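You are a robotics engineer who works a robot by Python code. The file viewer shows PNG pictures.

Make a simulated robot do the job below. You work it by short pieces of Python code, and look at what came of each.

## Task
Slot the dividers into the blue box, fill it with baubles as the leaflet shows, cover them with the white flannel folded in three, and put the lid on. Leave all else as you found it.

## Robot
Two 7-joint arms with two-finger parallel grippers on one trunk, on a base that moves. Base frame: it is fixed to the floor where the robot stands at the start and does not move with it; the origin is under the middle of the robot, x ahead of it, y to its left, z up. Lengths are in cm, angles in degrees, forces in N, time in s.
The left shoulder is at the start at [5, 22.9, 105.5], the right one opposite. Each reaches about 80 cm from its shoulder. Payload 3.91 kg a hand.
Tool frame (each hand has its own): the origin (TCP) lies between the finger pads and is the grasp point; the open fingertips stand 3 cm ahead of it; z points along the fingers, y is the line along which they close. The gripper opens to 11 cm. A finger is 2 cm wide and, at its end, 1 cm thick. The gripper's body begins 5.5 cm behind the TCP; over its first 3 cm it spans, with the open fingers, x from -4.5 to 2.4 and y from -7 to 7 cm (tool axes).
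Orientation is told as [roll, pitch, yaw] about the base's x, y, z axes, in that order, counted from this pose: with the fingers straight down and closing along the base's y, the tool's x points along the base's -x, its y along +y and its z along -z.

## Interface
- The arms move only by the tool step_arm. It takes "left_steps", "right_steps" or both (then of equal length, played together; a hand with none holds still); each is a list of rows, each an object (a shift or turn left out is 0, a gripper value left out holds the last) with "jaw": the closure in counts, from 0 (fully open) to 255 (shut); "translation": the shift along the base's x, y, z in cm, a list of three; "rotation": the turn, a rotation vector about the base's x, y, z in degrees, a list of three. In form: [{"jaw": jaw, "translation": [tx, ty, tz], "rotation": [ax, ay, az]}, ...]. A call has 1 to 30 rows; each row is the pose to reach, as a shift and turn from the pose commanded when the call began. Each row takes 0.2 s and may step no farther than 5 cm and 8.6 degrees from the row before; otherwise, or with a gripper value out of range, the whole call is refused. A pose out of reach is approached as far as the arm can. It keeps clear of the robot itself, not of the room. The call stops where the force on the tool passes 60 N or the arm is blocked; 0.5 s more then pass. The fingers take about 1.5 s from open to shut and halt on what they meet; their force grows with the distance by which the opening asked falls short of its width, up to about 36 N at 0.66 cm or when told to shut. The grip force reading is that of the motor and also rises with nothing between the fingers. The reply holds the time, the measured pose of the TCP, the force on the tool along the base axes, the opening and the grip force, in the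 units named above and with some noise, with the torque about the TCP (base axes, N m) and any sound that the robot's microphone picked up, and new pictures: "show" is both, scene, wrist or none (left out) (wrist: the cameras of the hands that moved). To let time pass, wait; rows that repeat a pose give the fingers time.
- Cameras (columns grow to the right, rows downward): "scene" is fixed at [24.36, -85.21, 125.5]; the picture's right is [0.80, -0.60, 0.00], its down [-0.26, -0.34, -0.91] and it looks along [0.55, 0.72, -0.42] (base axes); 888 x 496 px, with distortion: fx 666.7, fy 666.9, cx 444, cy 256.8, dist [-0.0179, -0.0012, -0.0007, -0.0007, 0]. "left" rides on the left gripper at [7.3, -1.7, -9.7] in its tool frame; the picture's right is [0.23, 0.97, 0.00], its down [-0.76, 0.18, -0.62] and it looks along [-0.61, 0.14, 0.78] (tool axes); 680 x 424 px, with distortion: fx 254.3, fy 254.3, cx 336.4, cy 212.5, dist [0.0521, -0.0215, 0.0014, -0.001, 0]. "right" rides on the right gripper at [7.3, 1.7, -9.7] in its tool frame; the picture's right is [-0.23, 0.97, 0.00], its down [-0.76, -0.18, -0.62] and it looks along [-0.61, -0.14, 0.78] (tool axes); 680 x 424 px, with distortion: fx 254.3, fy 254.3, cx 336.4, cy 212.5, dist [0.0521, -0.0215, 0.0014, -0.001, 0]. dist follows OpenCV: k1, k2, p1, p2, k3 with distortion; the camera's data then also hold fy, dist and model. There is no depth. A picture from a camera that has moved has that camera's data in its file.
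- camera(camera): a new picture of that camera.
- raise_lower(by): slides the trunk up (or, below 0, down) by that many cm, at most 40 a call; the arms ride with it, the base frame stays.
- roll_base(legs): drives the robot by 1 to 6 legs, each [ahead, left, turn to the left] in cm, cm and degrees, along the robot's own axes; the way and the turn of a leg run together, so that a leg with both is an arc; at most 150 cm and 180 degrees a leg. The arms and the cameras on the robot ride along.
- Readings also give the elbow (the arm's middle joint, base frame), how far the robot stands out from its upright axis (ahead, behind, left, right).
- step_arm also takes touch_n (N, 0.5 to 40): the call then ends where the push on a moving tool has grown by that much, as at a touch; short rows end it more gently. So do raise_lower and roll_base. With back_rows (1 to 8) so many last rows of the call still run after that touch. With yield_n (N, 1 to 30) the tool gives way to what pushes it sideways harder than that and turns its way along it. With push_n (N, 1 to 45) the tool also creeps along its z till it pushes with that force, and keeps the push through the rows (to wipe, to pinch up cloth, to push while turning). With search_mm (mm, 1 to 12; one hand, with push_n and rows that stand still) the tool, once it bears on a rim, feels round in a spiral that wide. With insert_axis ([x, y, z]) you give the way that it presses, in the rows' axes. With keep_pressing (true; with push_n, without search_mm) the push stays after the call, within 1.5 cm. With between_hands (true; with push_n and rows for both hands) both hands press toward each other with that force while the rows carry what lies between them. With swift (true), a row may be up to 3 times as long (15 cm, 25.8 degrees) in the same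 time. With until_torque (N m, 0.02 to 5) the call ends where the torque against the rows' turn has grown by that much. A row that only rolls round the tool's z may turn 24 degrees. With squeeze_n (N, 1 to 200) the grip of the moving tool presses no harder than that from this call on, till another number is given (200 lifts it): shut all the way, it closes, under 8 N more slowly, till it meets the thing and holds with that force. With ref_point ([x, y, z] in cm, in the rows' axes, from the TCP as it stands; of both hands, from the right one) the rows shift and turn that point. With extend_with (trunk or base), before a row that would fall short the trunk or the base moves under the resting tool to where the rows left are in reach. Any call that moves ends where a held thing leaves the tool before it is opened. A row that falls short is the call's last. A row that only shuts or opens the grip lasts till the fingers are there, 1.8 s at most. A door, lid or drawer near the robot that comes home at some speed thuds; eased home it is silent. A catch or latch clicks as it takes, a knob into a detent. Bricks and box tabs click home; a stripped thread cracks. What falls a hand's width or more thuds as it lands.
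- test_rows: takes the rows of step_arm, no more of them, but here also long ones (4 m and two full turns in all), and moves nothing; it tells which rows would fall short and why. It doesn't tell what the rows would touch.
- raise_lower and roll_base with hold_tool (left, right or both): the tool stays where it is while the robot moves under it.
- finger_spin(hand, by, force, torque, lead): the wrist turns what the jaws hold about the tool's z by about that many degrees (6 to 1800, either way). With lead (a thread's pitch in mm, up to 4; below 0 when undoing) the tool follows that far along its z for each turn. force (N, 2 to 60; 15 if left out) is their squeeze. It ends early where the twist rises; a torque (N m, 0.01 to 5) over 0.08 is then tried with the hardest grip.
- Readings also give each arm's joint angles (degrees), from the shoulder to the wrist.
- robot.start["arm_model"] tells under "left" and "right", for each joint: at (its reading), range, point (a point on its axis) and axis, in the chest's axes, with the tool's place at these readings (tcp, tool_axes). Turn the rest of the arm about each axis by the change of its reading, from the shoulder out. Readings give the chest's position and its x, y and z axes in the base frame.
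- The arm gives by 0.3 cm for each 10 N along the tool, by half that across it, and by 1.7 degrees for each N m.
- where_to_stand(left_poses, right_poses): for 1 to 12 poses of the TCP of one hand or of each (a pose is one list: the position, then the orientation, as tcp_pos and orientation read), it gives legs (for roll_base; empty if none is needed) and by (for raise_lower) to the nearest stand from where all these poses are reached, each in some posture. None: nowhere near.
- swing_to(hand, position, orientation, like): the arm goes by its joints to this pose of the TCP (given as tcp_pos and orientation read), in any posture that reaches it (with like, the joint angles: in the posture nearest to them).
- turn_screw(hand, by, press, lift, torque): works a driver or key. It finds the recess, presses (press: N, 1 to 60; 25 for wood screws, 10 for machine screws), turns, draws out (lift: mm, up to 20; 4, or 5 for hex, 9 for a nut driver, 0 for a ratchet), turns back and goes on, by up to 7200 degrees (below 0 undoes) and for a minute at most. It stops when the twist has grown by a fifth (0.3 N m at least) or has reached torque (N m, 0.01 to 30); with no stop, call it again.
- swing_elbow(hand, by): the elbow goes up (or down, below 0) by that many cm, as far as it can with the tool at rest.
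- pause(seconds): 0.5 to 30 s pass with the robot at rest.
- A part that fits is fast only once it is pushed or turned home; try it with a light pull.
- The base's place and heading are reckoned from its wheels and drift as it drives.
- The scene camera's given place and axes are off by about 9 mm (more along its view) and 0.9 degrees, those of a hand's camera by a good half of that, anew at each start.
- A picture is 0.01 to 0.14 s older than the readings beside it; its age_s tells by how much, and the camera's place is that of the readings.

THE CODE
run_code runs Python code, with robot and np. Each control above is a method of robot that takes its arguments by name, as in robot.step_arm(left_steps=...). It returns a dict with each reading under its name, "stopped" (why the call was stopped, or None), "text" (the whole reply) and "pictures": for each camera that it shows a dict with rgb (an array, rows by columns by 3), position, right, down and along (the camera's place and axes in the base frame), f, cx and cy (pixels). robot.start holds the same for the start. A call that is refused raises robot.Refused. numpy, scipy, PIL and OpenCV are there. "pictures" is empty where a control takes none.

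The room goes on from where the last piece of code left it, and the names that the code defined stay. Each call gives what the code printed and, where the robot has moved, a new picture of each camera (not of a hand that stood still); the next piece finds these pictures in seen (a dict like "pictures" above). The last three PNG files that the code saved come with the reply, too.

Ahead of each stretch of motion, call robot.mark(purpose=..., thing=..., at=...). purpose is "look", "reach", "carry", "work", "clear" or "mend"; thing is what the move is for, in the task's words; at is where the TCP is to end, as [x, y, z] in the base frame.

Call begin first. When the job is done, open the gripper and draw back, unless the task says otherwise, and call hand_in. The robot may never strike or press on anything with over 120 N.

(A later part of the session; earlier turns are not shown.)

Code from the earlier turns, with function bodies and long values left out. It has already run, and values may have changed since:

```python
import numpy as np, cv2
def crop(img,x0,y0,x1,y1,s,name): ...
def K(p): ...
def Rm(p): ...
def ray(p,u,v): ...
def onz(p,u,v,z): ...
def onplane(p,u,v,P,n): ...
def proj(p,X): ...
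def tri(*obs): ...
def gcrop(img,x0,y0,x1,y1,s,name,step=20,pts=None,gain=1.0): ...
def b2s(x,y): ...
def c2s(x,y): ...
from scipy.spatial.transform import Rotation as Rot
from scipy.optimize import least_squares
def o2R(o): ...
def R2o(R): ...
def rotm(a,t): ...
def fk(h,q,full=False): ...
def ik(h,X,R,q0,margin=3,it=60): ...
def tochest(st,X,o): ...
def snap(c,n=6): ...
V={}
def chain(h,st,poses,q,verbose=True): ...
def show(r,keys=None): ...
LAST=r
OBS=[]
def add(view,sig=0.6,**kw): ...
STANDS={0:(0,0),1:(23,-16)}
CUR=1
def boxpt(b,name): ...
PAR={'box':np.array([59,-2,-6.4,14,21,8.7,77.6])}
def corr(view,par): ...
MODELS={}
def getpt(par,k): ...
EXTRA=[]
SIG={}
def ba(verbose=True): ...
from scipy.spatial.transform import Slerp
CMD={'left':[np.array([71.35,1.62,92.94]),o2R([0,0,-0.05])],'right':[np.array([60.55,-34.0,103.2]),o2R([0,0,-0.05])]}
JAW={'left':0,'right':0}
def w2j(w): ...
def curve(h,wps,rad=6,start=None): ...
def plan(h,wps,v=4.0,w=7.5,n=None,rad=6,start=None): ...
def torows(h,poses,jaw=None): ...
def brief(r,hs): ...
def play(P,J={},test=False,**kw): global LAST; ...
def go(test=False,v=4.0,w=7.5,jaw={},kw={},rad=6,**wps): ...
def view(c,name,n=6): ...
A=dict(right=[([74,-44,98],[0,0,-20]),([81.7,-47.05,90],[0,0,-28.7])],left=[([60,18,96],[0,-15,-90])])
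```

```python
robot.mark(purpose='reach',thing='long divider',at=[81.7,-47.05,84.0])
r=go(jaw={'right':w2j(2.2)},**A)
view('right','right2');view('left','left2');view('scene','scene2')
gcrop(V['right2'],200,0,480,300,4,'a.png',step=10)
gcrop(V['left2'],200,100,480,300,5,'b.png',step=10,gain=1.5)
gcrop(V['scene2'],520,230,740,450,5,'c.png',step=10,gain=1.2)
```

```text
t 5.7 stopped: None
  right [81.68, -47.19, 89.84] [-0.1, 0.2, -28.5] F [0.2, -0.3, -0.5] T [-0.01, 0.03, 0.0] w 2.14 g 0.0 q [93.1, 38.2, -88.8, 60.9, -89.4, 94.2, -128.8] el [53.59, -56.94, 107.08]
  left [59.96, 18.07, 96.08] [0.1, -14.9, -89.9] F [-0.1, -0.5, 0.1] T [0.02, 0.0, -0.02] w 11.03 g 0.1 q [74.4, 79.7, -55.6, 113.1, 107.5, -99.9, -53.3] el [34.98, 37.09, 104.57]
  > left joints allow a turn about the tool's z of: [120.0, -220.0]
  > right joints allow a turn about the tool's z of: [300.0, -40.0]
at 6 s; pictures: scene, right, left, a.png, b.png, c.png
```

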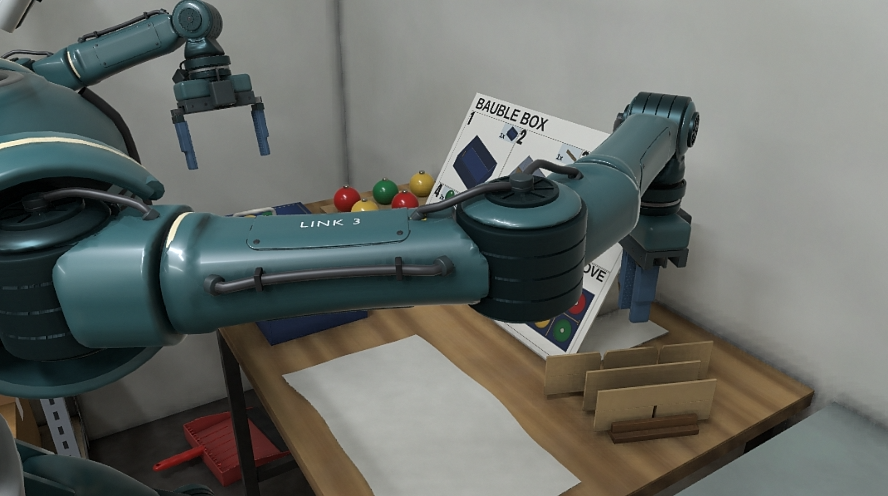

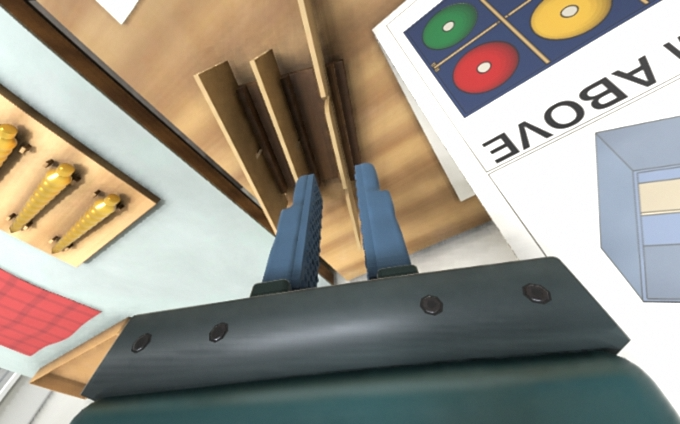

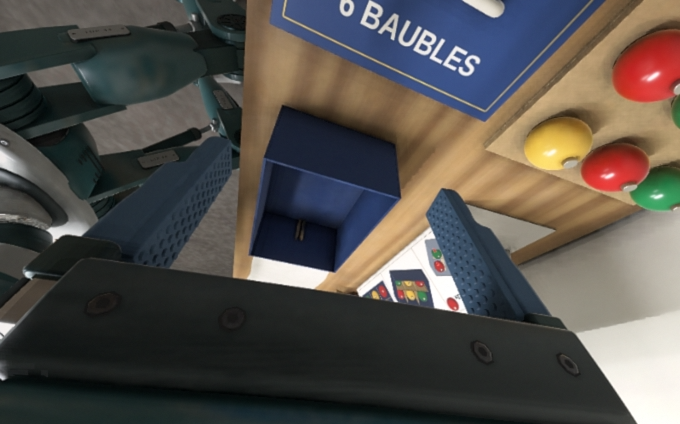

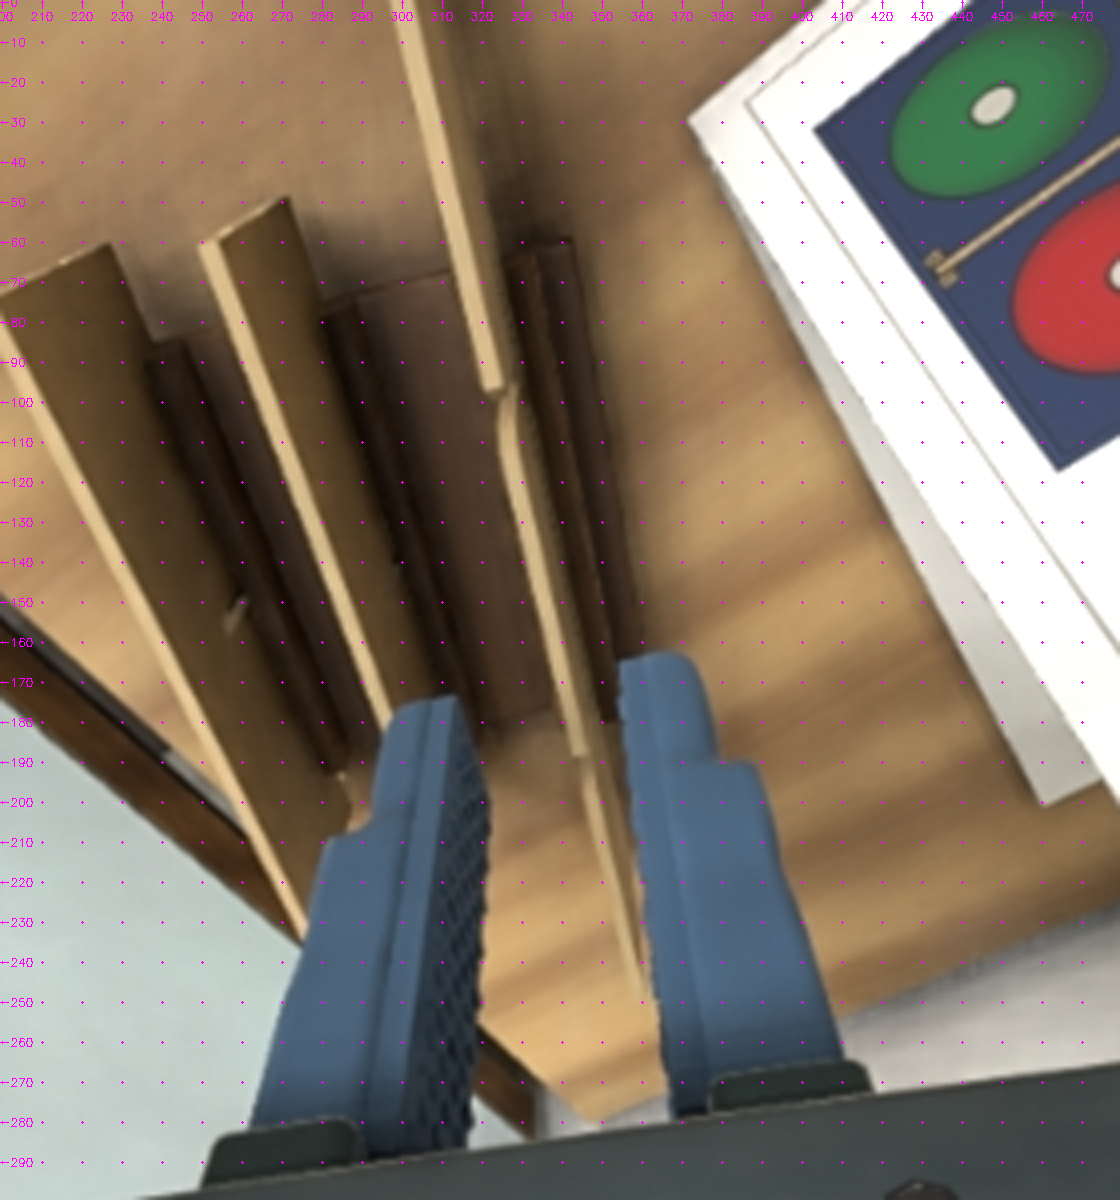

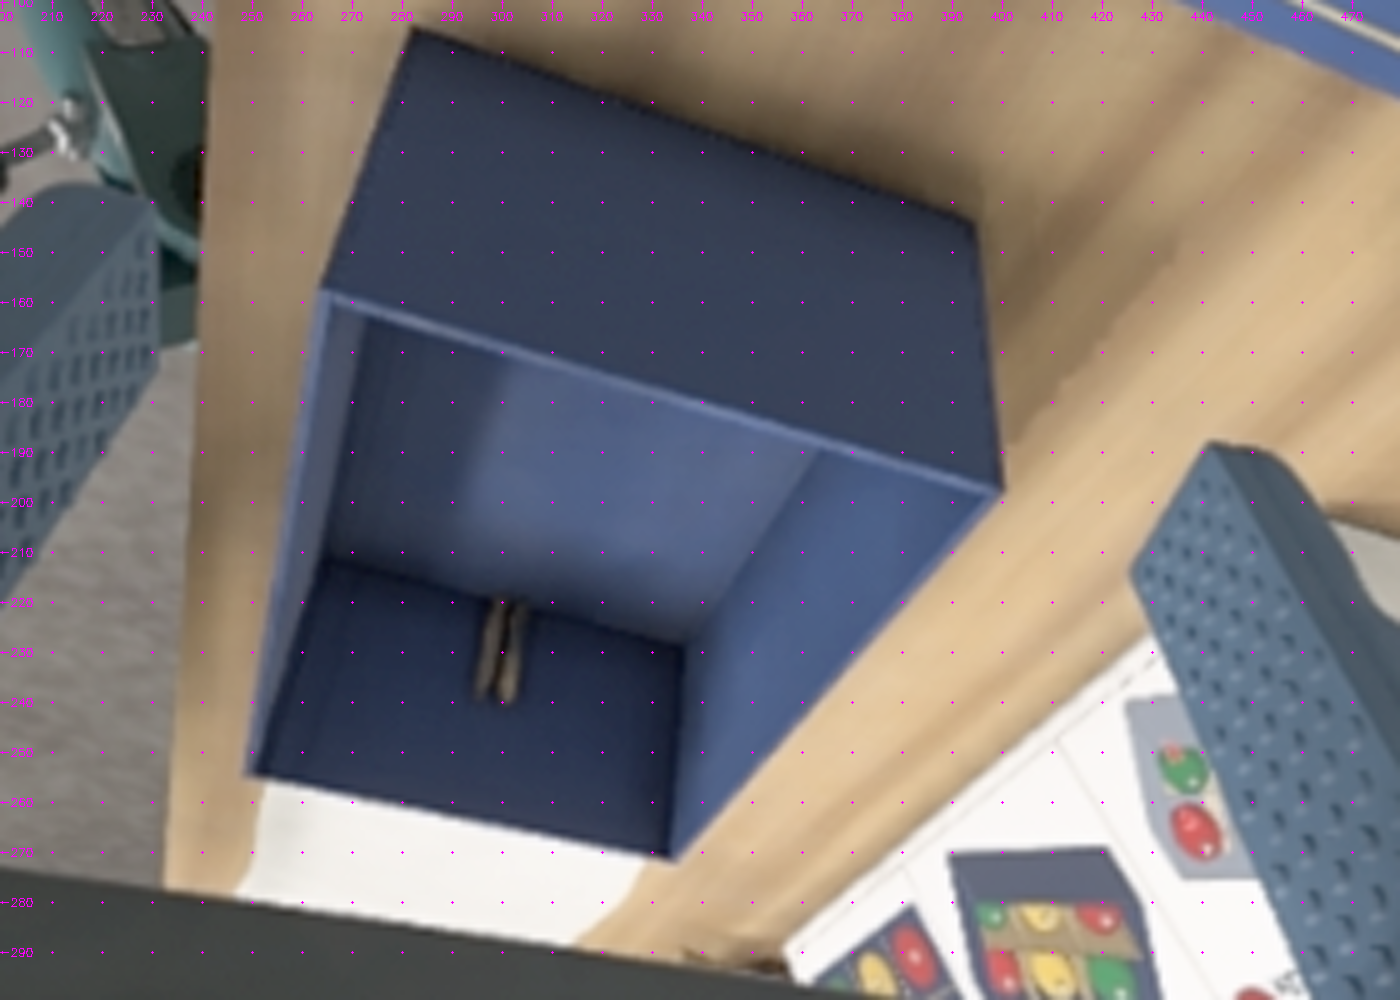

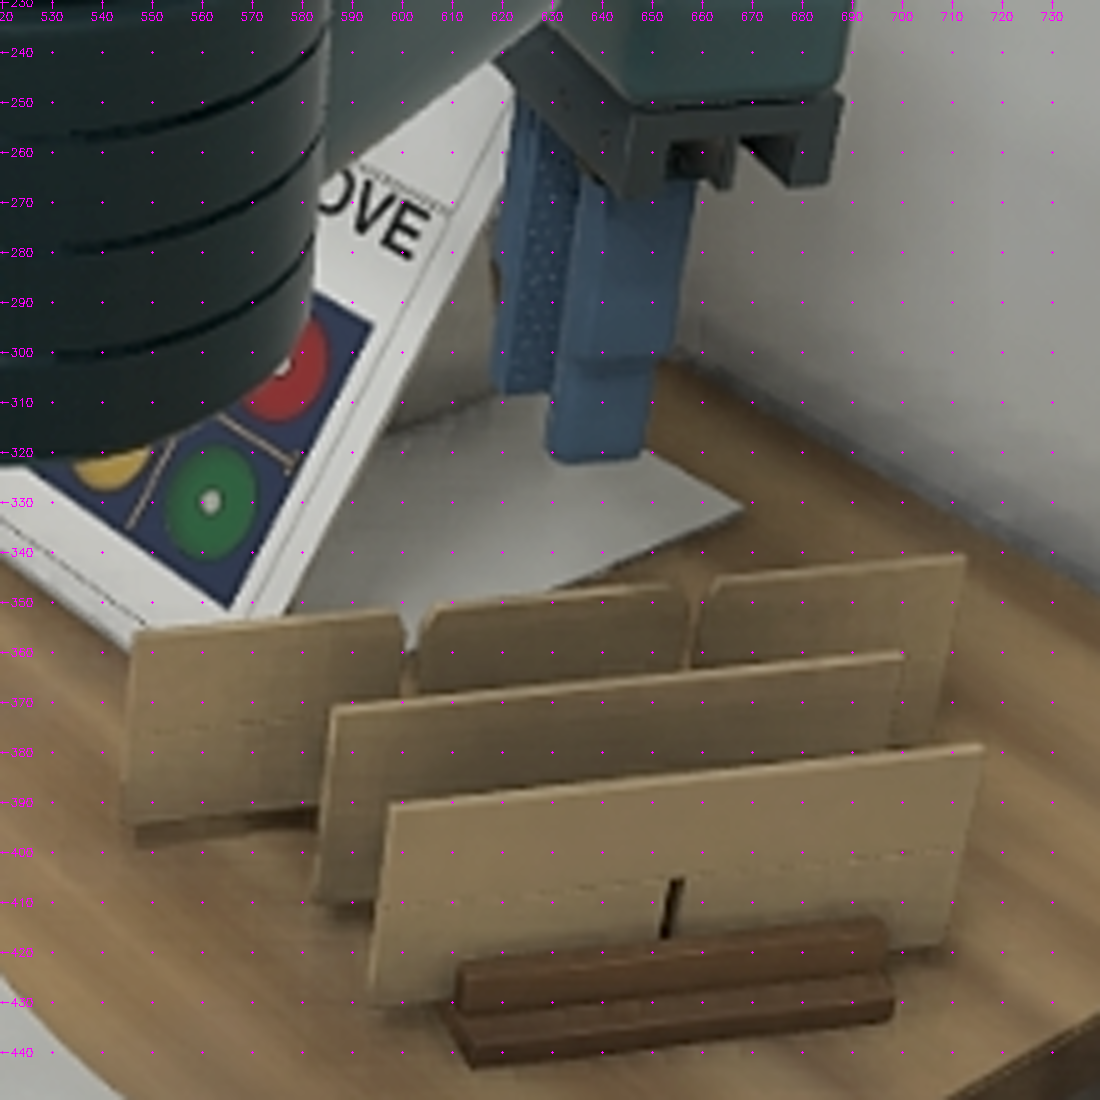

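```python
# nominal camera mount in the tool frame
def mount(c):
    s=1 if c=='right' else -1
    Rc=np.mean([Rm(V[c+k])@o2R([0,0,0]) for k in '01'],0);U,_,Vt=np.linalg.svd(Rc);return np.array([7.3,1.7*s,-9.7]),U@Vt
MT={c:mount(c) for c in('left','right')}
print(MT)
def tcp_of(v,par=None):
    p=V[v];t,Rc=MT[p['cam']]
    q=corr(v,{k:x for k,x in (par or PAR).items() if not k.startswith('cam_')})
    Rt=Rm(q).T@Rc;return q['position']-Rt@t,Rt
def toolcam(c,par):
    t,Rc=MT[c];p=dict(V[c+'0']);p['position']=t;p['right'],p['down'],p['along']=Rc;p['stand']=CUR;return corr(p,par)
FO={'right':[(2.14,-1,1,313.5,173),(2.14,1,1,354.3,164.8),(2.14,-1,-1,322,201),(11,-1,1,239.5,188.5),(11,-1,-1,253,213),(11,1,1,438.5,148.5),(11,1,-1,437.8,180)],
    'left':[(11.03,-1,1,230.5,139.5),(11.03,-1,-1,231,173),(11.03,1,1,441.7,188),(11.03,1,-1,425.5,214)]}
PAR['fing']=np.array([1.0,3.0,0.0])
def fres(p):
    out=[(p['fing']-[1,3,0])/[.08,.1,.05]]
    for c,L in FO.items():
        X=[[sx*p['fing'][0],sy*(w/2+p['fing'][2]),p['fing'][1]] for w,sy,sx,u,v in L]
        out.append(((proj(toolcam(c,p),X)-np.array(L)[:,3:])/0.9).ravel())
    return np.concatenate(out)
EXTRA.append(fres)
add('left2',bNLb=(282,105),bFLb=(394.7,143.7),bNLt=(263.5,157.3),bFLt=(400.5,197),bNRt=(248.7,254.2),bFRt=(335,272))
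add('right2',s1nt=(251.7,59.5),s1nb=(270.5,49.5),s2nb=(225.5,60.5),s2nt=(195.5,74.5),Lft=(361,249),fg1=(447.8,25.8),La=(323,97.5),Lc=(344.3,188),tabFR=(347,279.5),lback=(460.5,200.5),fgr=(403,32),fgq=(464.3,117))
add('scene0',La=(598.7,352),Lc=(655,346.3),lback=(668.3,331),fgr=(565.5,351.3),fgq=(594,294.5))
add('right1',fgr=(329.7,214.5),fgq=(332.8,261.2))
ba(['box','cam','st','fing','p_L','p_s'])
print(fres(PAR).round(1))
X,R=tcp_of('right2');print(X,R2o(R))
```

```text
{'left': (array([ 7.3, -1.7, -9.7]), array([[ 0.22756757,  0.97376223,  0.00035349],
       [-0.76117168,  0.17811169, -0.62361358],
       [-0.60731431,  0.14164516,  0.78173268]])), 'right': (array([ 7.3,  1.7, -9.7]), array([[-0.22838902,  0.97356978,  0.00058854],
       [-0.76133977, -0.17822529, -0.62337588],
       [-0.60679503, -0.14282029,  0.78192209]]))}
rms px 0.31 [('right1', 's2nb', [-0.2, -1.2]), ('scene0', 'trayNRt', [0.3, 1.4])]
box [60.29 -1.68 -5.65 14.37 21.51  8.89 76.01] +- [0.06 0.06 0.14 0.05 0.06 0.05 0.14]
cam_scene [ 0.09 -0.06 -1.22  0.67 -0.42 -0.04] +- [0.29 0.26 0.24 0.16 0.17 0.14]
cam_left [-0.1  -0.33  0.74  0.11 -0.12  0.89] +- [0.05 0.08 0.11 0.19 0.16 0.14]
cam_right [-0.18 -0.43 -0.06  0.18 -0.58  0.24] +- [0.04 0.07 0.11 0.14 0.12 0.09]
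st_0 [ 0.16 -0.46  0.24] +- [0.1  0.19 0.17]
p_Lft [ 91.25 -52.34  82.29] +- [0.14 0.1  0.17]
p_Lnb [ 73.08 -42.59  76.85] +- [0.13 0.1  0.19]
p_s1ft [ 86.35 -53.86  82.32] +- [0.17 0.11 0.18]
p_s1nb [ 74.46 -47.42  76.88] +- [0.09 0.08 0.16]
p_s2ft [ 84.66 -57.02  82.32] +- [0.16 0.11 0.18]
p_s2nb [ 72.69 -50.58  76.85] +- [0.09 0.09 0.16]
fing [0.96 2.94 0.08] +- [0.02 0.1  0.03]
p_La [ 78.56 -45.59  82.26] +- [0.09 0.07 0.16]
p_Lc [ 84.65 -48.93  82.37] +- [0.11 0.09 0.17]
p_s1nt [ 74.36 -47.32  82.31] +- [0.08 0.08 0.15]
p_s2nt [ 72.66 -50.49  82.32] +- [0.08 0.09 0.15]
[-0.5 -0.6  1.6  0.   0.6 -0.1  0.6  0.3 -0.2 -0.3 -0.3  0.4  0.6  0.1 -0.5 -0.3 -0.7  0.1 -0.   0.1  0.4 -0.3 -0.5 -0.2 -0. ]
[ 81.70469818 -47.1201426   90.14608509] [ -0.16162503   0.14550146 -28.43580299]
at 6 s; pictures: none, as the robot has not moved
```

```python
def grip(h,j,n=1,**kw):
    JAW[h]=j
    return play({h:[(CMD[h][0].copy(),CMD[h][1].copy())]*n},{h:j},**kw)
robot.mark(purpose='reach',thing='long divider',at=[82.05,-47.42,82.9])
r=go(right=[([82.05,-47.42,86.5],[0,0,-28.55],2),([82.05,-47.42,82.9],None)],v=2.0)
r=grip('right',255,squeeze_n=25) if False else grip('right',255,1,squeeze_n=25)
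view('right','right3');view('scene','scene3')
gcrop(V['right3'],200,0,480,300,4,'a.png',step=10)
gcrop(V['scene3'],520,230,740,450,5,'c.png',step=10,gain=1.2)
```

```text
t 7.5 stopped: None
  right [82.03, -47.32, 82.88] [-0.1, 0.1, -28.5] F [-0.3, 0.0, -0.1] T [-0.01, 0.01, -0.02] w 2.14 g 0.1 q [86.4, 37.7, -91.1, 59.4, -90.8, 85.9, -129.9] el [53.43, -56.56, 104.43]
  > right joints allow a turn about the tool's z of: [300.0, -40.0]
t 8.4 stopped: None
  right [81.78, -47.46, 83.03] [-0.1, 0.1, -28.5] F [-0.3, 0.7, 0.2] T [0.0, 0.01, -0.01] w 0.17 g 32.1 q [86.4, 37.7, -91.1, 59.4, -90.8, 85.9, -129.8] el [53.43, -56.56, 104.43]
  > right joints allow a turn about the tool's z of: [300.0, -40.0]
at 8 s; pictures: scene, right, a.png, c.png
```

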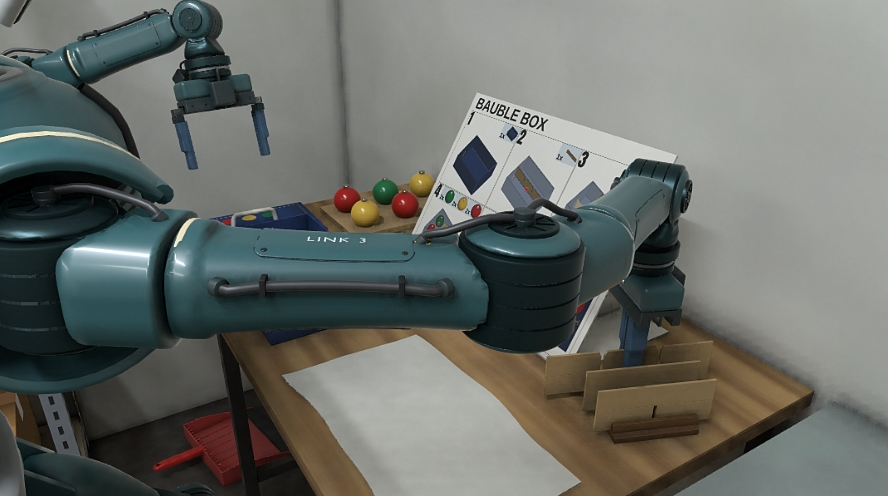

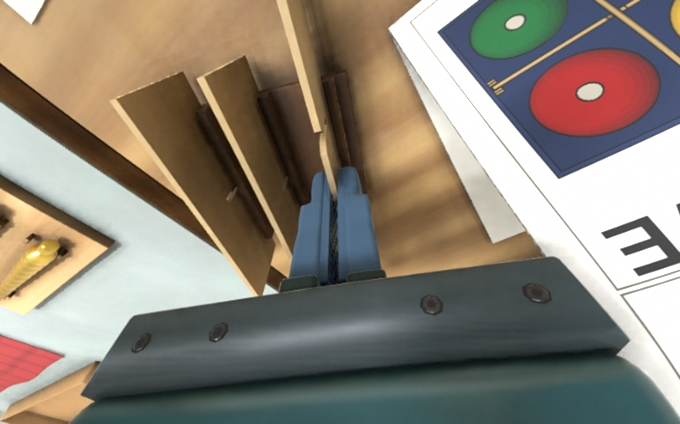

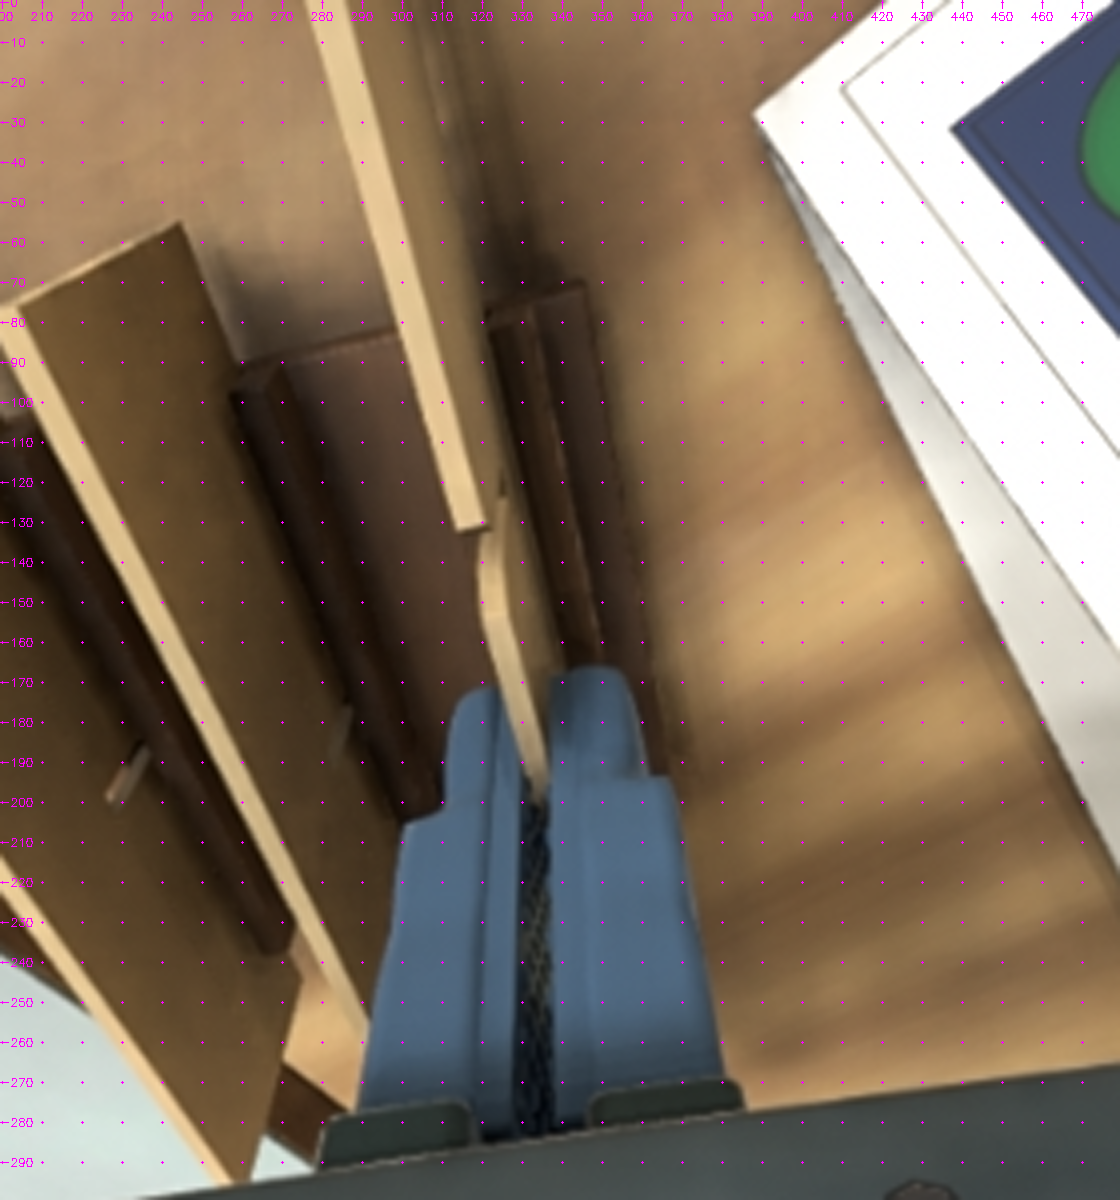

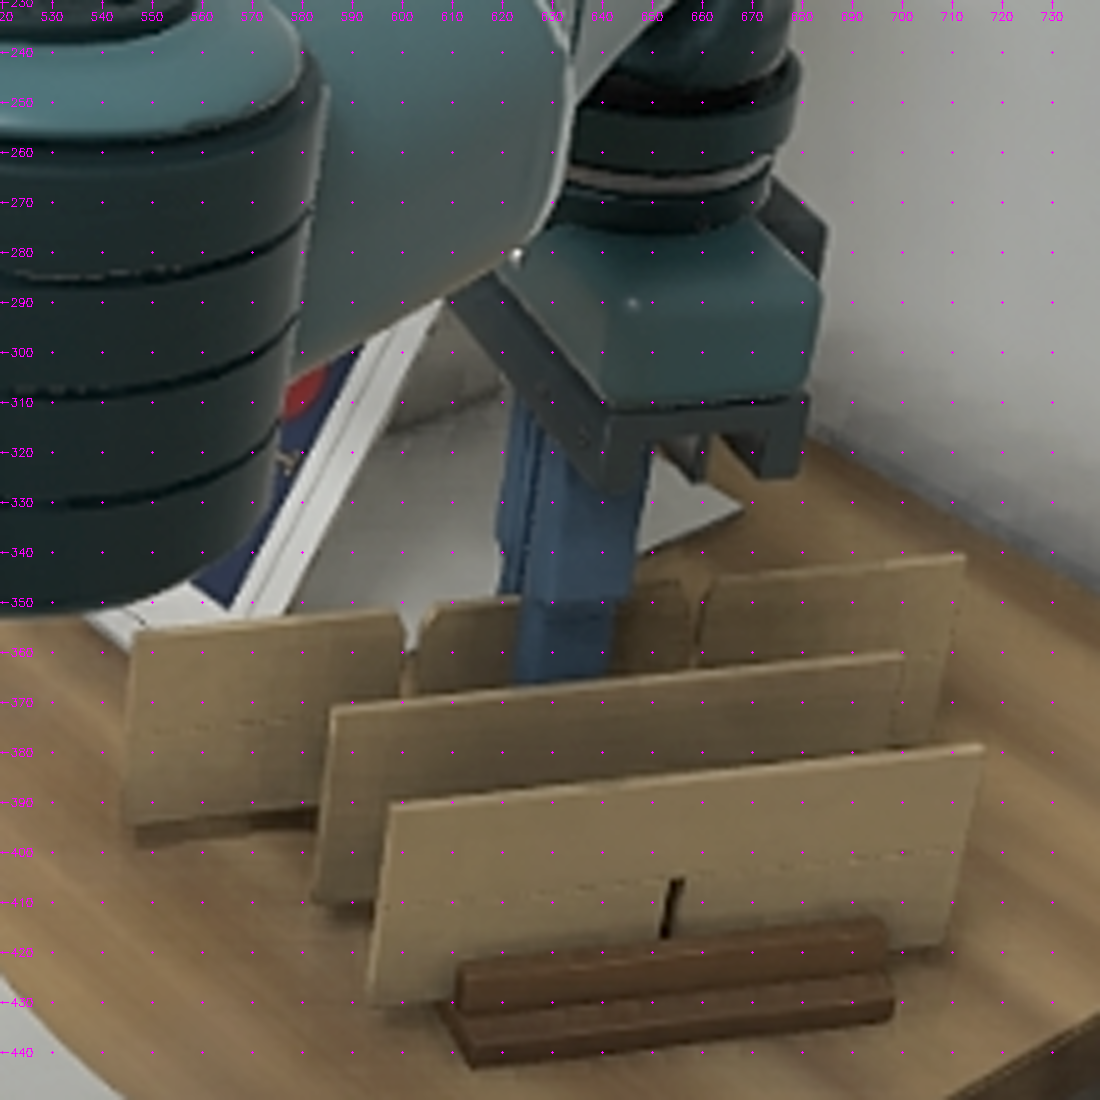

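```python
add('right3',s1nt=(200.5,77),s1nb=(243.5,55.5),fgr=(437,31.5),lback=(492.5,243),La=(317.5,132))
robot.mark(purpose='carry',thing='long divider',at=[60.3,-1.7,82.3])
A=dict(right=[([82.05,-47.42,92],[0,0,-28.55],3),([70,-40,94],[0,0,-45],8),([61.5,-18,94.5],[0,0,-85],8),([60.3,-1.7,92.6],[0,0,-95.65])])
go(test=True,**A)
r=go(**A)
view('right','right4');view('left','left4');view('scene','scene4')
gcrop(V['right4'],170,0,500,300,4,'a.png',step=10,gain=1.5)
gcrop(V['left4'],200,100,480,320,5,'b.png',step=10,gain=1.5)
```

```text
every row is in reach
t 12.4 stopped: None
  right [60.38, -1.54, 92.69] [0.3, 0.0, -95.5] F [-0.3, -0.3, -0.2] T [-0.03, 0.0, -0.01] w 0.2 g 21.4 q [101.2, -10.6, -90.1, 77.8, -79.0, 90.2, 3.9] el [57.14, -31.74, 111.05]
  > right joints allow a turn about the tool's z of: [170.0, -170.0]
at 12 s; pictures: scene, right, a.png, b.png
```

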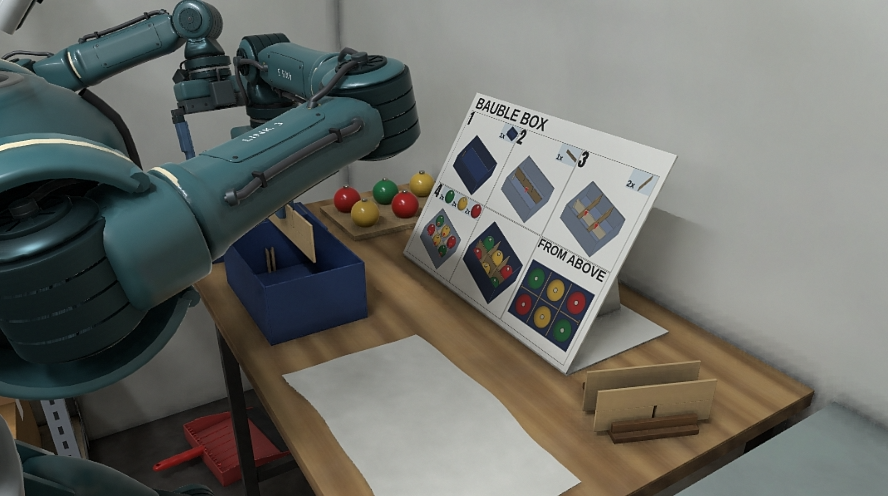

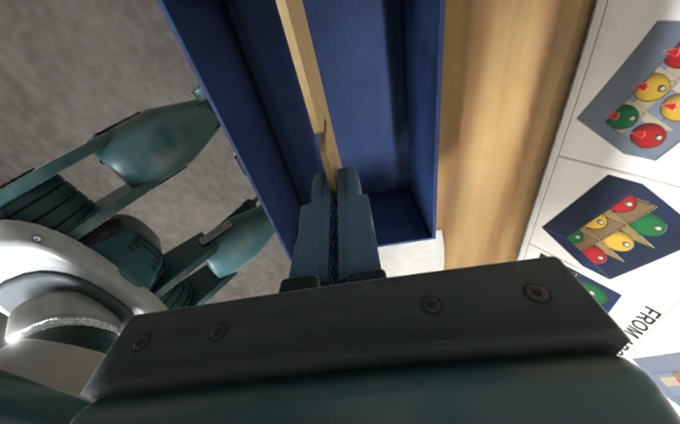

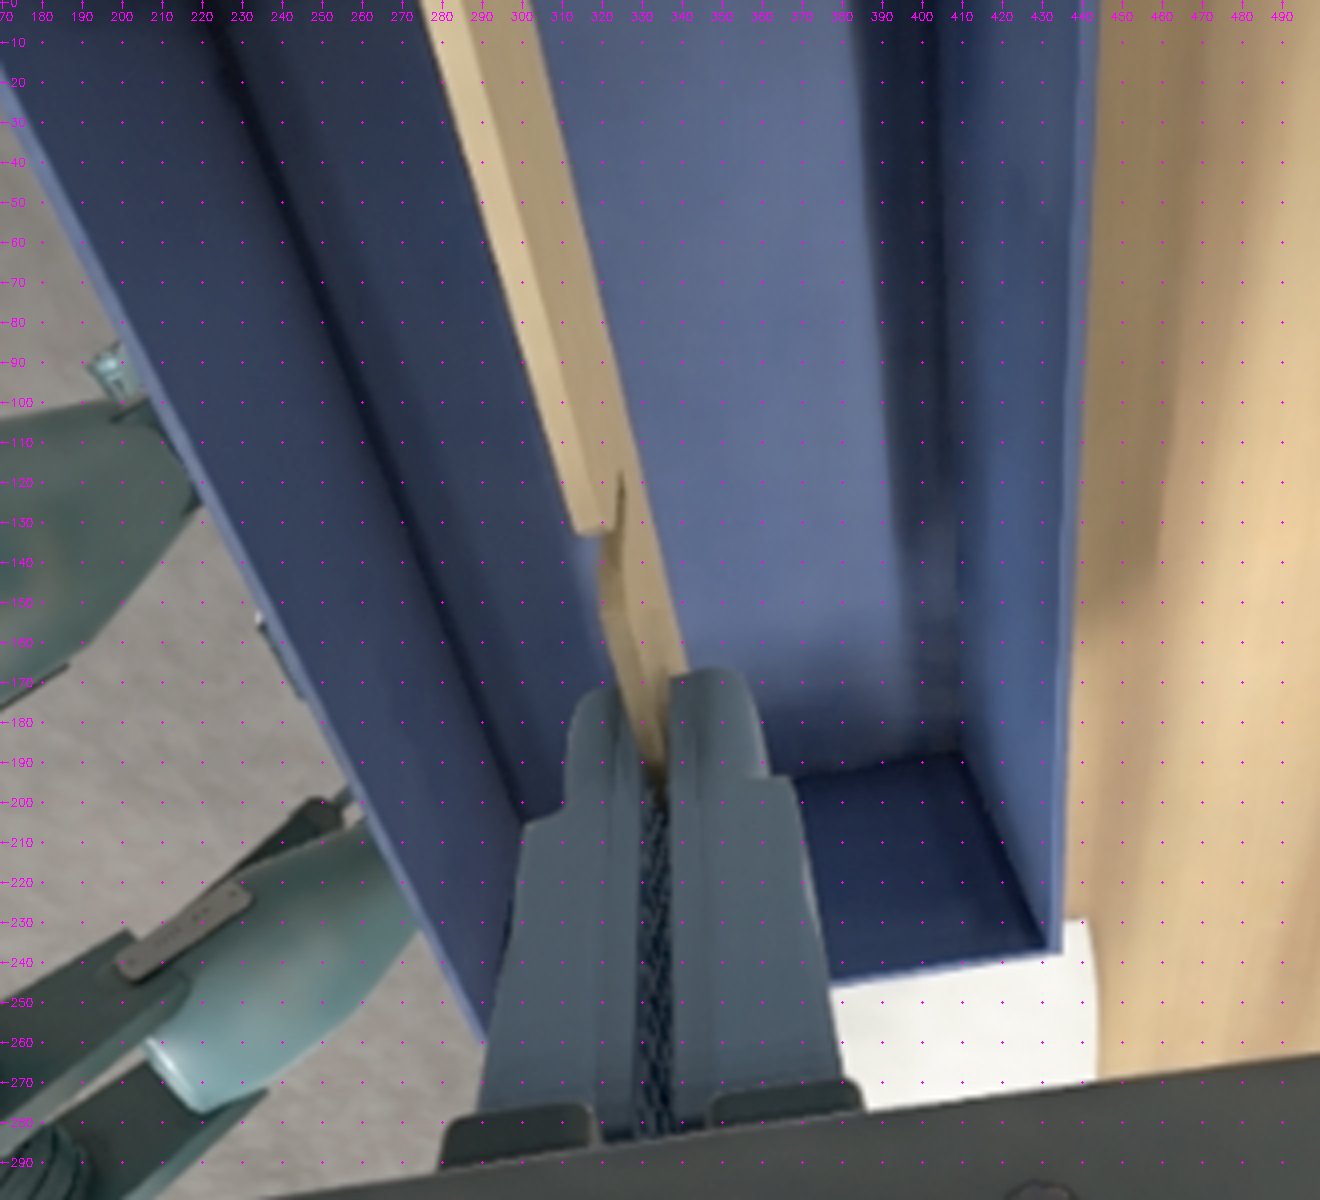

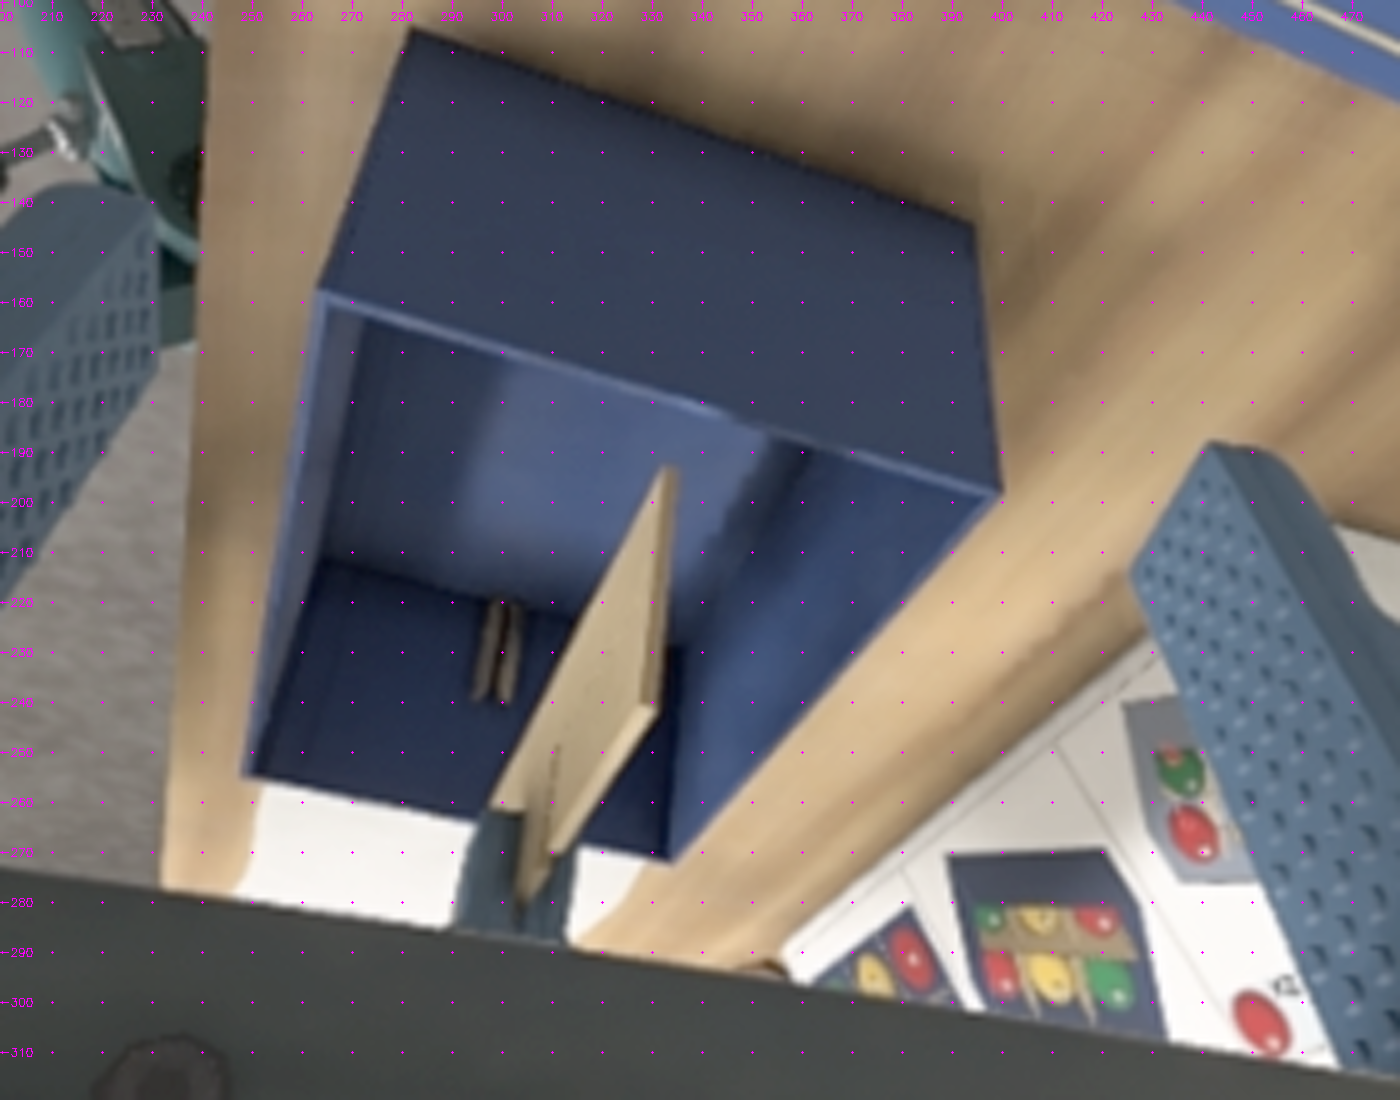

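```python
gcrop(V['scene4'],215,190,375,350,8,'a.png',step=10,gain=1.5)
def edge(viewn,A,B,n=12,half=3.0,pol=0,ch=None,t0=0.05,t1=0.95,P=None):
    """subpixel edge points near the projected 3D segment A-B; pol=+1: brighter on the right-hand side of A->B in the picture"""
    from scipy.ndimage import map_coordinates
    p=corr(viewn,PAR) if P is None else P;img=p['rgb'].astype(float);g=img.mean(2) if ch is None else img@np.array(ch,float)
    ts=np.linspace(t0,t1,n);out=[]
    for t in ts:
        X=np.array(A)*(1-t)+np.array(B)*t;a,b=proj(p,[X,X+(np.array(B)-A)*1e-3]);d=(b-a)/np.linalg.norm(b-a);nn=np.array([-d[1],d[0]])
        if not(4<a[0]<g.shape[1]-4 and 4<a[1]<g.shape[0]-4):continue
        s=np.arange(-half-1,half+1.01,.1);prof=np.mean([map_coordinates(g,[(a+k*d)[1]+s*nn[1],(a+k*d)[0]+s*nn[0]],order=1) for k in(-2,-1,0,1,2)],0)
        gr=prof[14:]-prof[:-14];ss=s[7:-7];sc_=np.abs(gr) if pol==0 else gr*pol
        i=sc_.argmax();w_=np.clip(sc_-0.6*sc_[i],0,None)*(np.abs(ss-ss[i])<1.5);o=(w_@ss)/max(1e-9,w_.sum())
        out.append((*(a+o*nn),o,sc_[i]))
    return np.array(out)
b=PAR['box'];BR=[1,0,-1]
for vn in('right4',):
    for a_,b_ in(('bFLt','bFRt'),('bNLt','bNRt'),('bFRt','bNRt')):
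        e=edge(vn,boxpt(b,a_),boxpt(b,b_),ch=BR,half=5);print(vn,a_,b_,e[:,2].round(1),e[:,3].round())
```

```text
right4 bFLt bFRt [-0.6 -0.5 -0.5 -0.4 -0.3 -0.2 -0.   0.1 -0.1  0. ] [38. 38. 39. 40. 41. 49. 56. 57. 57. 47.]
right4 bNLt bNRt [2.4 2.4 2.4 2.6 2.3 3.2 2.1 2.3 2.5 2.3 2.1 2.2] [25. 25. 24. 16. 22. 19. 19. 16. 14.  8. 24. 25.]
right4 bFRt bNRt [-1.8 -1.7 -1.8 -1.7 -1.6  0.7 -3.8  1.9  4.3  1.8 -0.8 -1.4] [25. 27. 29. 28. 19.  1.  1.  1.  1.  1.  1.  1.]
at 12 s; pictures: a.png
```

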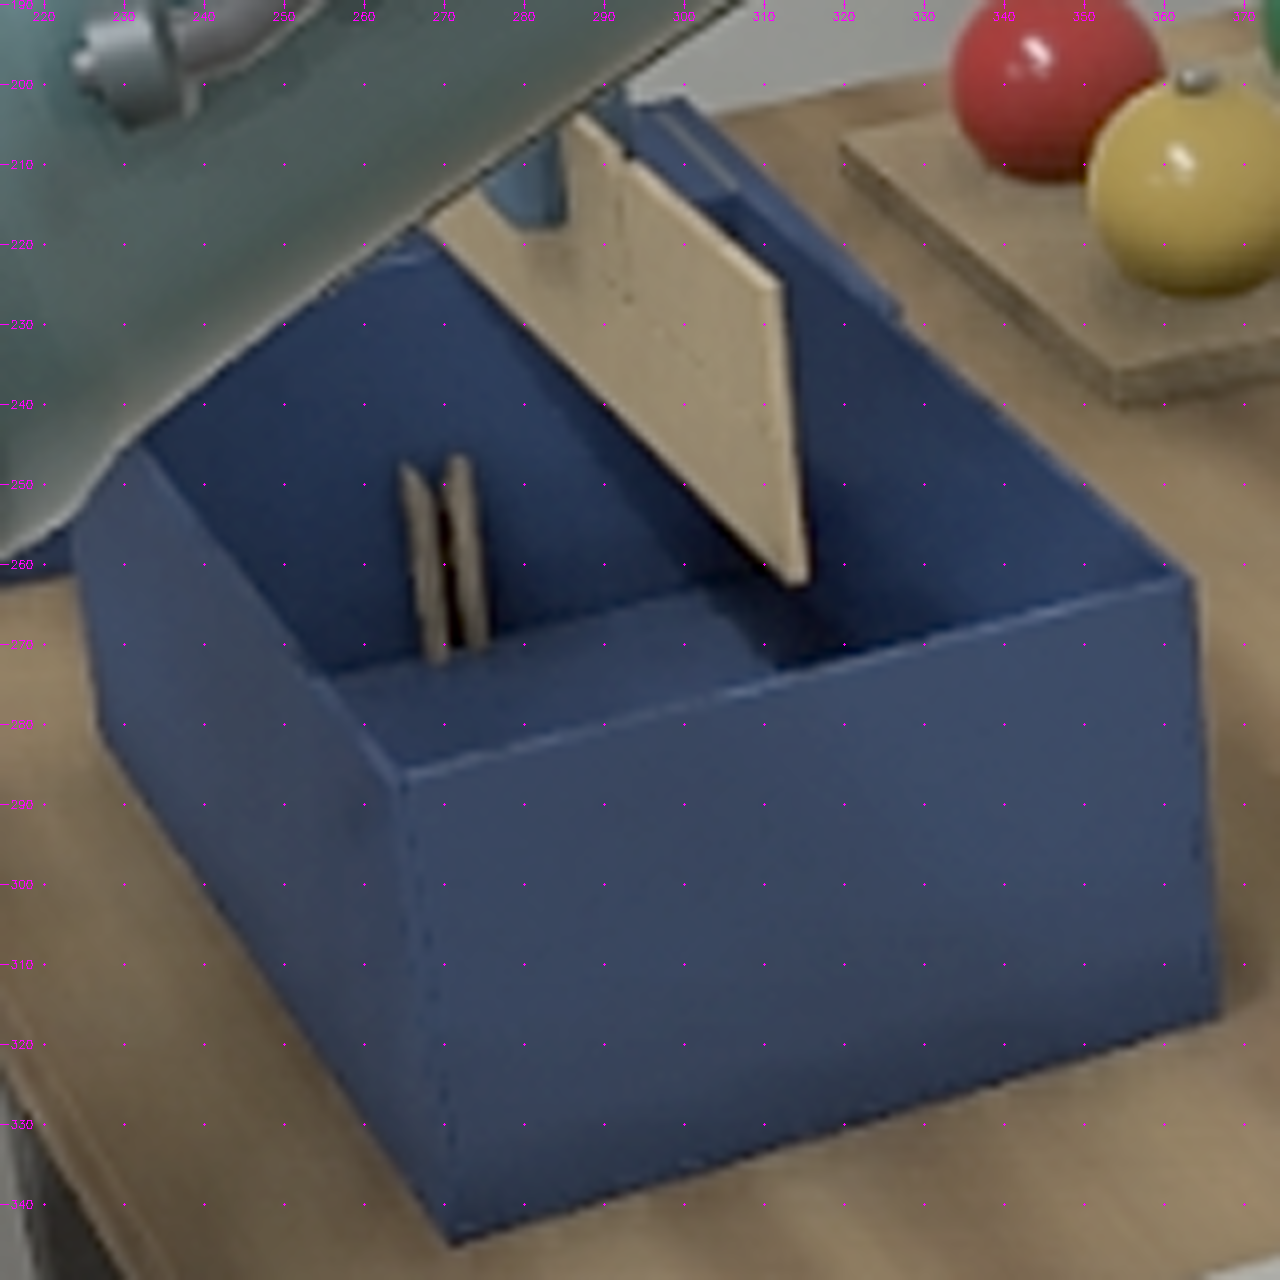

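```python
LINES=[]
def addline(vn,a,b,pts,sig=0.8):
    LINES[:]=[l for l in LINES if l[:3]!=(vn,a,b)]
    pts=np.array(pts)[:,:2];p=V[vn];n=cv2.undistortPoints(pts[:,None].astype(float),K(p),np.array(p['dist'],float))[:,0]
    LINES.append((vn,a,b,np.c_[n,np.ones(len(n))],sig))
def lres(par,det=False):
    out=[];cache={}
    for vn,a,b,n,sig in LINES:
        if vn not in cache:cache[vn]=corr(vn,par)
        p=cache[vn];R=Rm(p);l=np.cross(R@(getpt(par,a)-p['position']),R@(getpt(par,b)-p['position']));l/=np.linalg.norm(l[:2])
        out.append(n@l*p['f']/(1 if det else sig))
        if det:print(vn,a,b,out[-1].round(1))
    return np.concatenate(out) if out else np.zeros(1)
EXTRA.append(lres)
e=edge('right4',boxpt(b,'bFLt'),boxpt(b,'bFRt'),ch=BR,half=5);addline('right4','bFLt','bFRt',e[::2])
e=edge('right4',boxpt(b,'bNLt'),boxpt(b,'bNRt'),ch=BR,half=5);addline('right4','bNLt','bNRt',e[[0,2,4,6,10]])
e=edge('right4',boxpt(b,'bFRt'),boxpt(b,'bNRt'),ch=BR,half=5);addline('right4','bFRt','bNRt',e[[0,2,3]])
add('right4',bFRt=(435,237.7),cFL=(440.8,229.3))
add('left4',bNLb=(281.6,105.1),bFLb=(394.3,144),bNLt=(263,157.3),bFLt=(400.2,197.4),bNRt=(247.9,254.5),bFRt=(334.3,272.3),hLnt=(329.3,240.8),hLnb=(333.4,193))
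add('scene4',hLft=(311.2,225),hLfb=(314.2,262.3))
ba(['box','cam','st','fing','p_L','p_s']);lres(PAR,True)
X4,R4=tcp_of('right4');print('tcp',X4,R2o(R4))
b=PAR['box'];ex=np.array([np.cos(np.radians(b[2])),np.sin(np.radians(b[2])),0]);ey=np.array([-ex[1],ex[0],0]);bc=np.array([b[0],b[1],b[6]])
inbox=lambda X:np.array([(X-bc)@ex,(X-bc)@ey,X[2]-bc[2]]).round(2)
print('tcp in box',inbox(X4))
X3,R3=tcp_of('right3');print(X3,R2o(R3))
for k in('Lft','Lnb','La','Lc'):
    t=R3.T@(PAR['p_'+k]-X3);print(k,t.round(2),inbox(X4+R4@t))
for vn,uv in(('left4',(329.3,240.8)),('left4',(333.4,193)),('scene4',(311.2,225)),('scene4',(314.2,262.3)),('right4',(318,132.8))):
    o,d=ray(corr(vn,PAR),*uv)
    print(vn,'on tool plane',inbox(onplane(corr(vn,PAR),*uv,X4,R4[:,1])),'on end plane',inbox(onplane(corr(vn,PAR),*uv,X4+R4[:,0]*(10.3 if vn=='left4' else -10.3),R4[:,0])))
print('guide R',inbox(onplane(corr('left4',PAR),298.2,238.5,bc-ey*10.2,ey)),inbox(onplane(corr('left4',PAR),301,221,bc-ey*10.2,ey)))
print('guide L',inbox(onplane(corr('scene0',PAR),269,249,bc+ey*10.2,ey)),inbox(onplane(corr('scene0',PAR),271.6,270.5,bc+ey*10.2,ey)))
```

```text
rms px 0.32 [('right1', 's1nb', [0.4, -1.3]), ('right1', 's2nb', [-0.1, -1.3]), ('scene0', 'trayNRt', [0.3, 1.3])]
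box [60.25 -1.7  -5.76 14.41 21.51  8.9  76.05] +- [0.04 0.05 0.11 0.04 0.05 0.05 0.12]
cam_scene [ 0.11 -0.12 -1.34  0.7  -0.43 -0.12] +- [0.29 0.25 0.21 0.15 0.16 0.13]
cam_left [-0.1  -0.34  0.72  0.17 -0.12  0.89] +- [0.05 0.07 0.1  0.15 0.14 0.12]
cam_right [-0.19 -0.43 -0.04  0.15 -0.61  0.2 ] +- [0.04 0.07 0.1  0.12 0.1  0.09]
st_0 [ 0.12 -0.43  0.21] +- [0.09 0.18 0.16]
p_Lft [ 91.29 -52.38  82.19] +- [0.13 0.09 0.16]
p_Lnb [ 73.07 -42.59  76.77] +- [0.13 0.09 0.18]
p_s1ft [ 86.38 -53.9   82.22] +- [0.16 0.1  0.18]
p_s1nb [ 74.44 -47.39  76.77] +- [0.06 0.06 0.15]
p_s2ft [ 84.69 -57.06  82.22] +- [0.15 0.1  0.17]
p_s2nb [ 72.69 -50.59  76.75] +- [0.07 0.07 0.15]
fing [0.96 2.95 0.08] +- [0.02 0.1  0.03]
p_La [ 78.58 -45.59  82.17] +- [0.06 0.06 0.15]
p_Lc [ 84.68 -48.95  82.28] +- [0.1  0.07 0.16]
p_s1nt [ 74.38 -47.34  82.23] +- [0.06 0.06 0.14]
p_s2nt [ 72.67 -50.5   82.24] +- [0.07 0.07 0.14]
right4 bFLt bFRt [-0.2 -0.2 -0.1  0.1 -0.1]
right4 bNLt bNRt [-0.   0.2  0.3  0.2  0.5]
right4 bFRt bNRt [-0.3 -0.4 -0.3]
tcp [60.28859477 -1.52590809 92.76401791] [  0.37543709   0.00818365 -95.37866437]
tcp in box [ 0.02  0.18 16.72]
[ 82.0265086  -47.46228735  83.07007827] [ -0.11269794   0.09047088 -28.47152788]
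Lft [-10.49   0.1    0.87] [  0.19 -10.31  15.85]
Lnb [10.19  0.02  6.31] [ 0.02 10.36 10.4 ]
La [3.93 0.   0.9 ] [ 0.01  4.1  15.82]
Lc [-3.04 -0.04  0.78] [ 0.   -2.87 15.93]
left4 on tool plane [-0.04 10.58 15.96] on end plane [-0.01 10.48 15.9 ]
left4 on tool plane [-0.   10.27 10.37] on end plane [-0.06 10.48 10.56]
scene4 on tool plane [  0.1  -10.52  15.98] on end plane [  0.24 -10.12  15.81]
scene4 on tool plane [  0.13 -10.25  10.42] on end plane [  0.18 -10.12  10.36]
right4 on tool plane [ 0.    4.02 15.68] on end plane [ -5.52 -10.16 -22.91]
guide R [ -0.03 -10.2    4.37] [ -0.1  -10.2    0.68]
guide L [-0.04 10.2   4.29] [-0.05 10.2   0.38]
at 12 s; pictures: none, as the robot has not moved
```

```python
robot.mark(purpose='carry',thing='long divider',at=[60.2,-1.79,82.3])
r=go(right=[([60.2,-1.79,91.4],[0,0,-96.0],0.5),([60.2,-1.79,82.0],None)],v=1.0,kw=dict(touch_n=4))
view('right','right5');view('left','left5');view('scene','scene5')
gcrop(V['scene5'],215,190,375,350,6,'a.png',step=10,gain=1.5)
gcrop(V['left5'],200,100,480,320,5,'b.png',step=10,gain=1.5)
```

```text
t 13.9 stopped: stopped in row 4 (right hand): the force on the tool changed by as much as was asked; the commanded pose now lies on the row's line, as far along as the tool got
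  right [60.26, -1.86, 91.09] [0.3, 0.1, -95.9] F [0.8, -0.3, -0.6] T [-0.01, -0.01, 0.0] w 0.2 g 22.7 q [99.8, -10.1, -91.5, 79.2, -80.2, 88.6, 4.8] el [57.56, -31.92, 110.28]
  > right joints allow a turn about the tool's z of: [170.0, -170.0]
  > stopped in row 4 (right hand): the force on the tool changed by as much as was asked; the commanded pose now lies on the row's line, as far along as the tool got
  (resynced right )
at 14 s; pictures: scene, right, a.png, b.png
```

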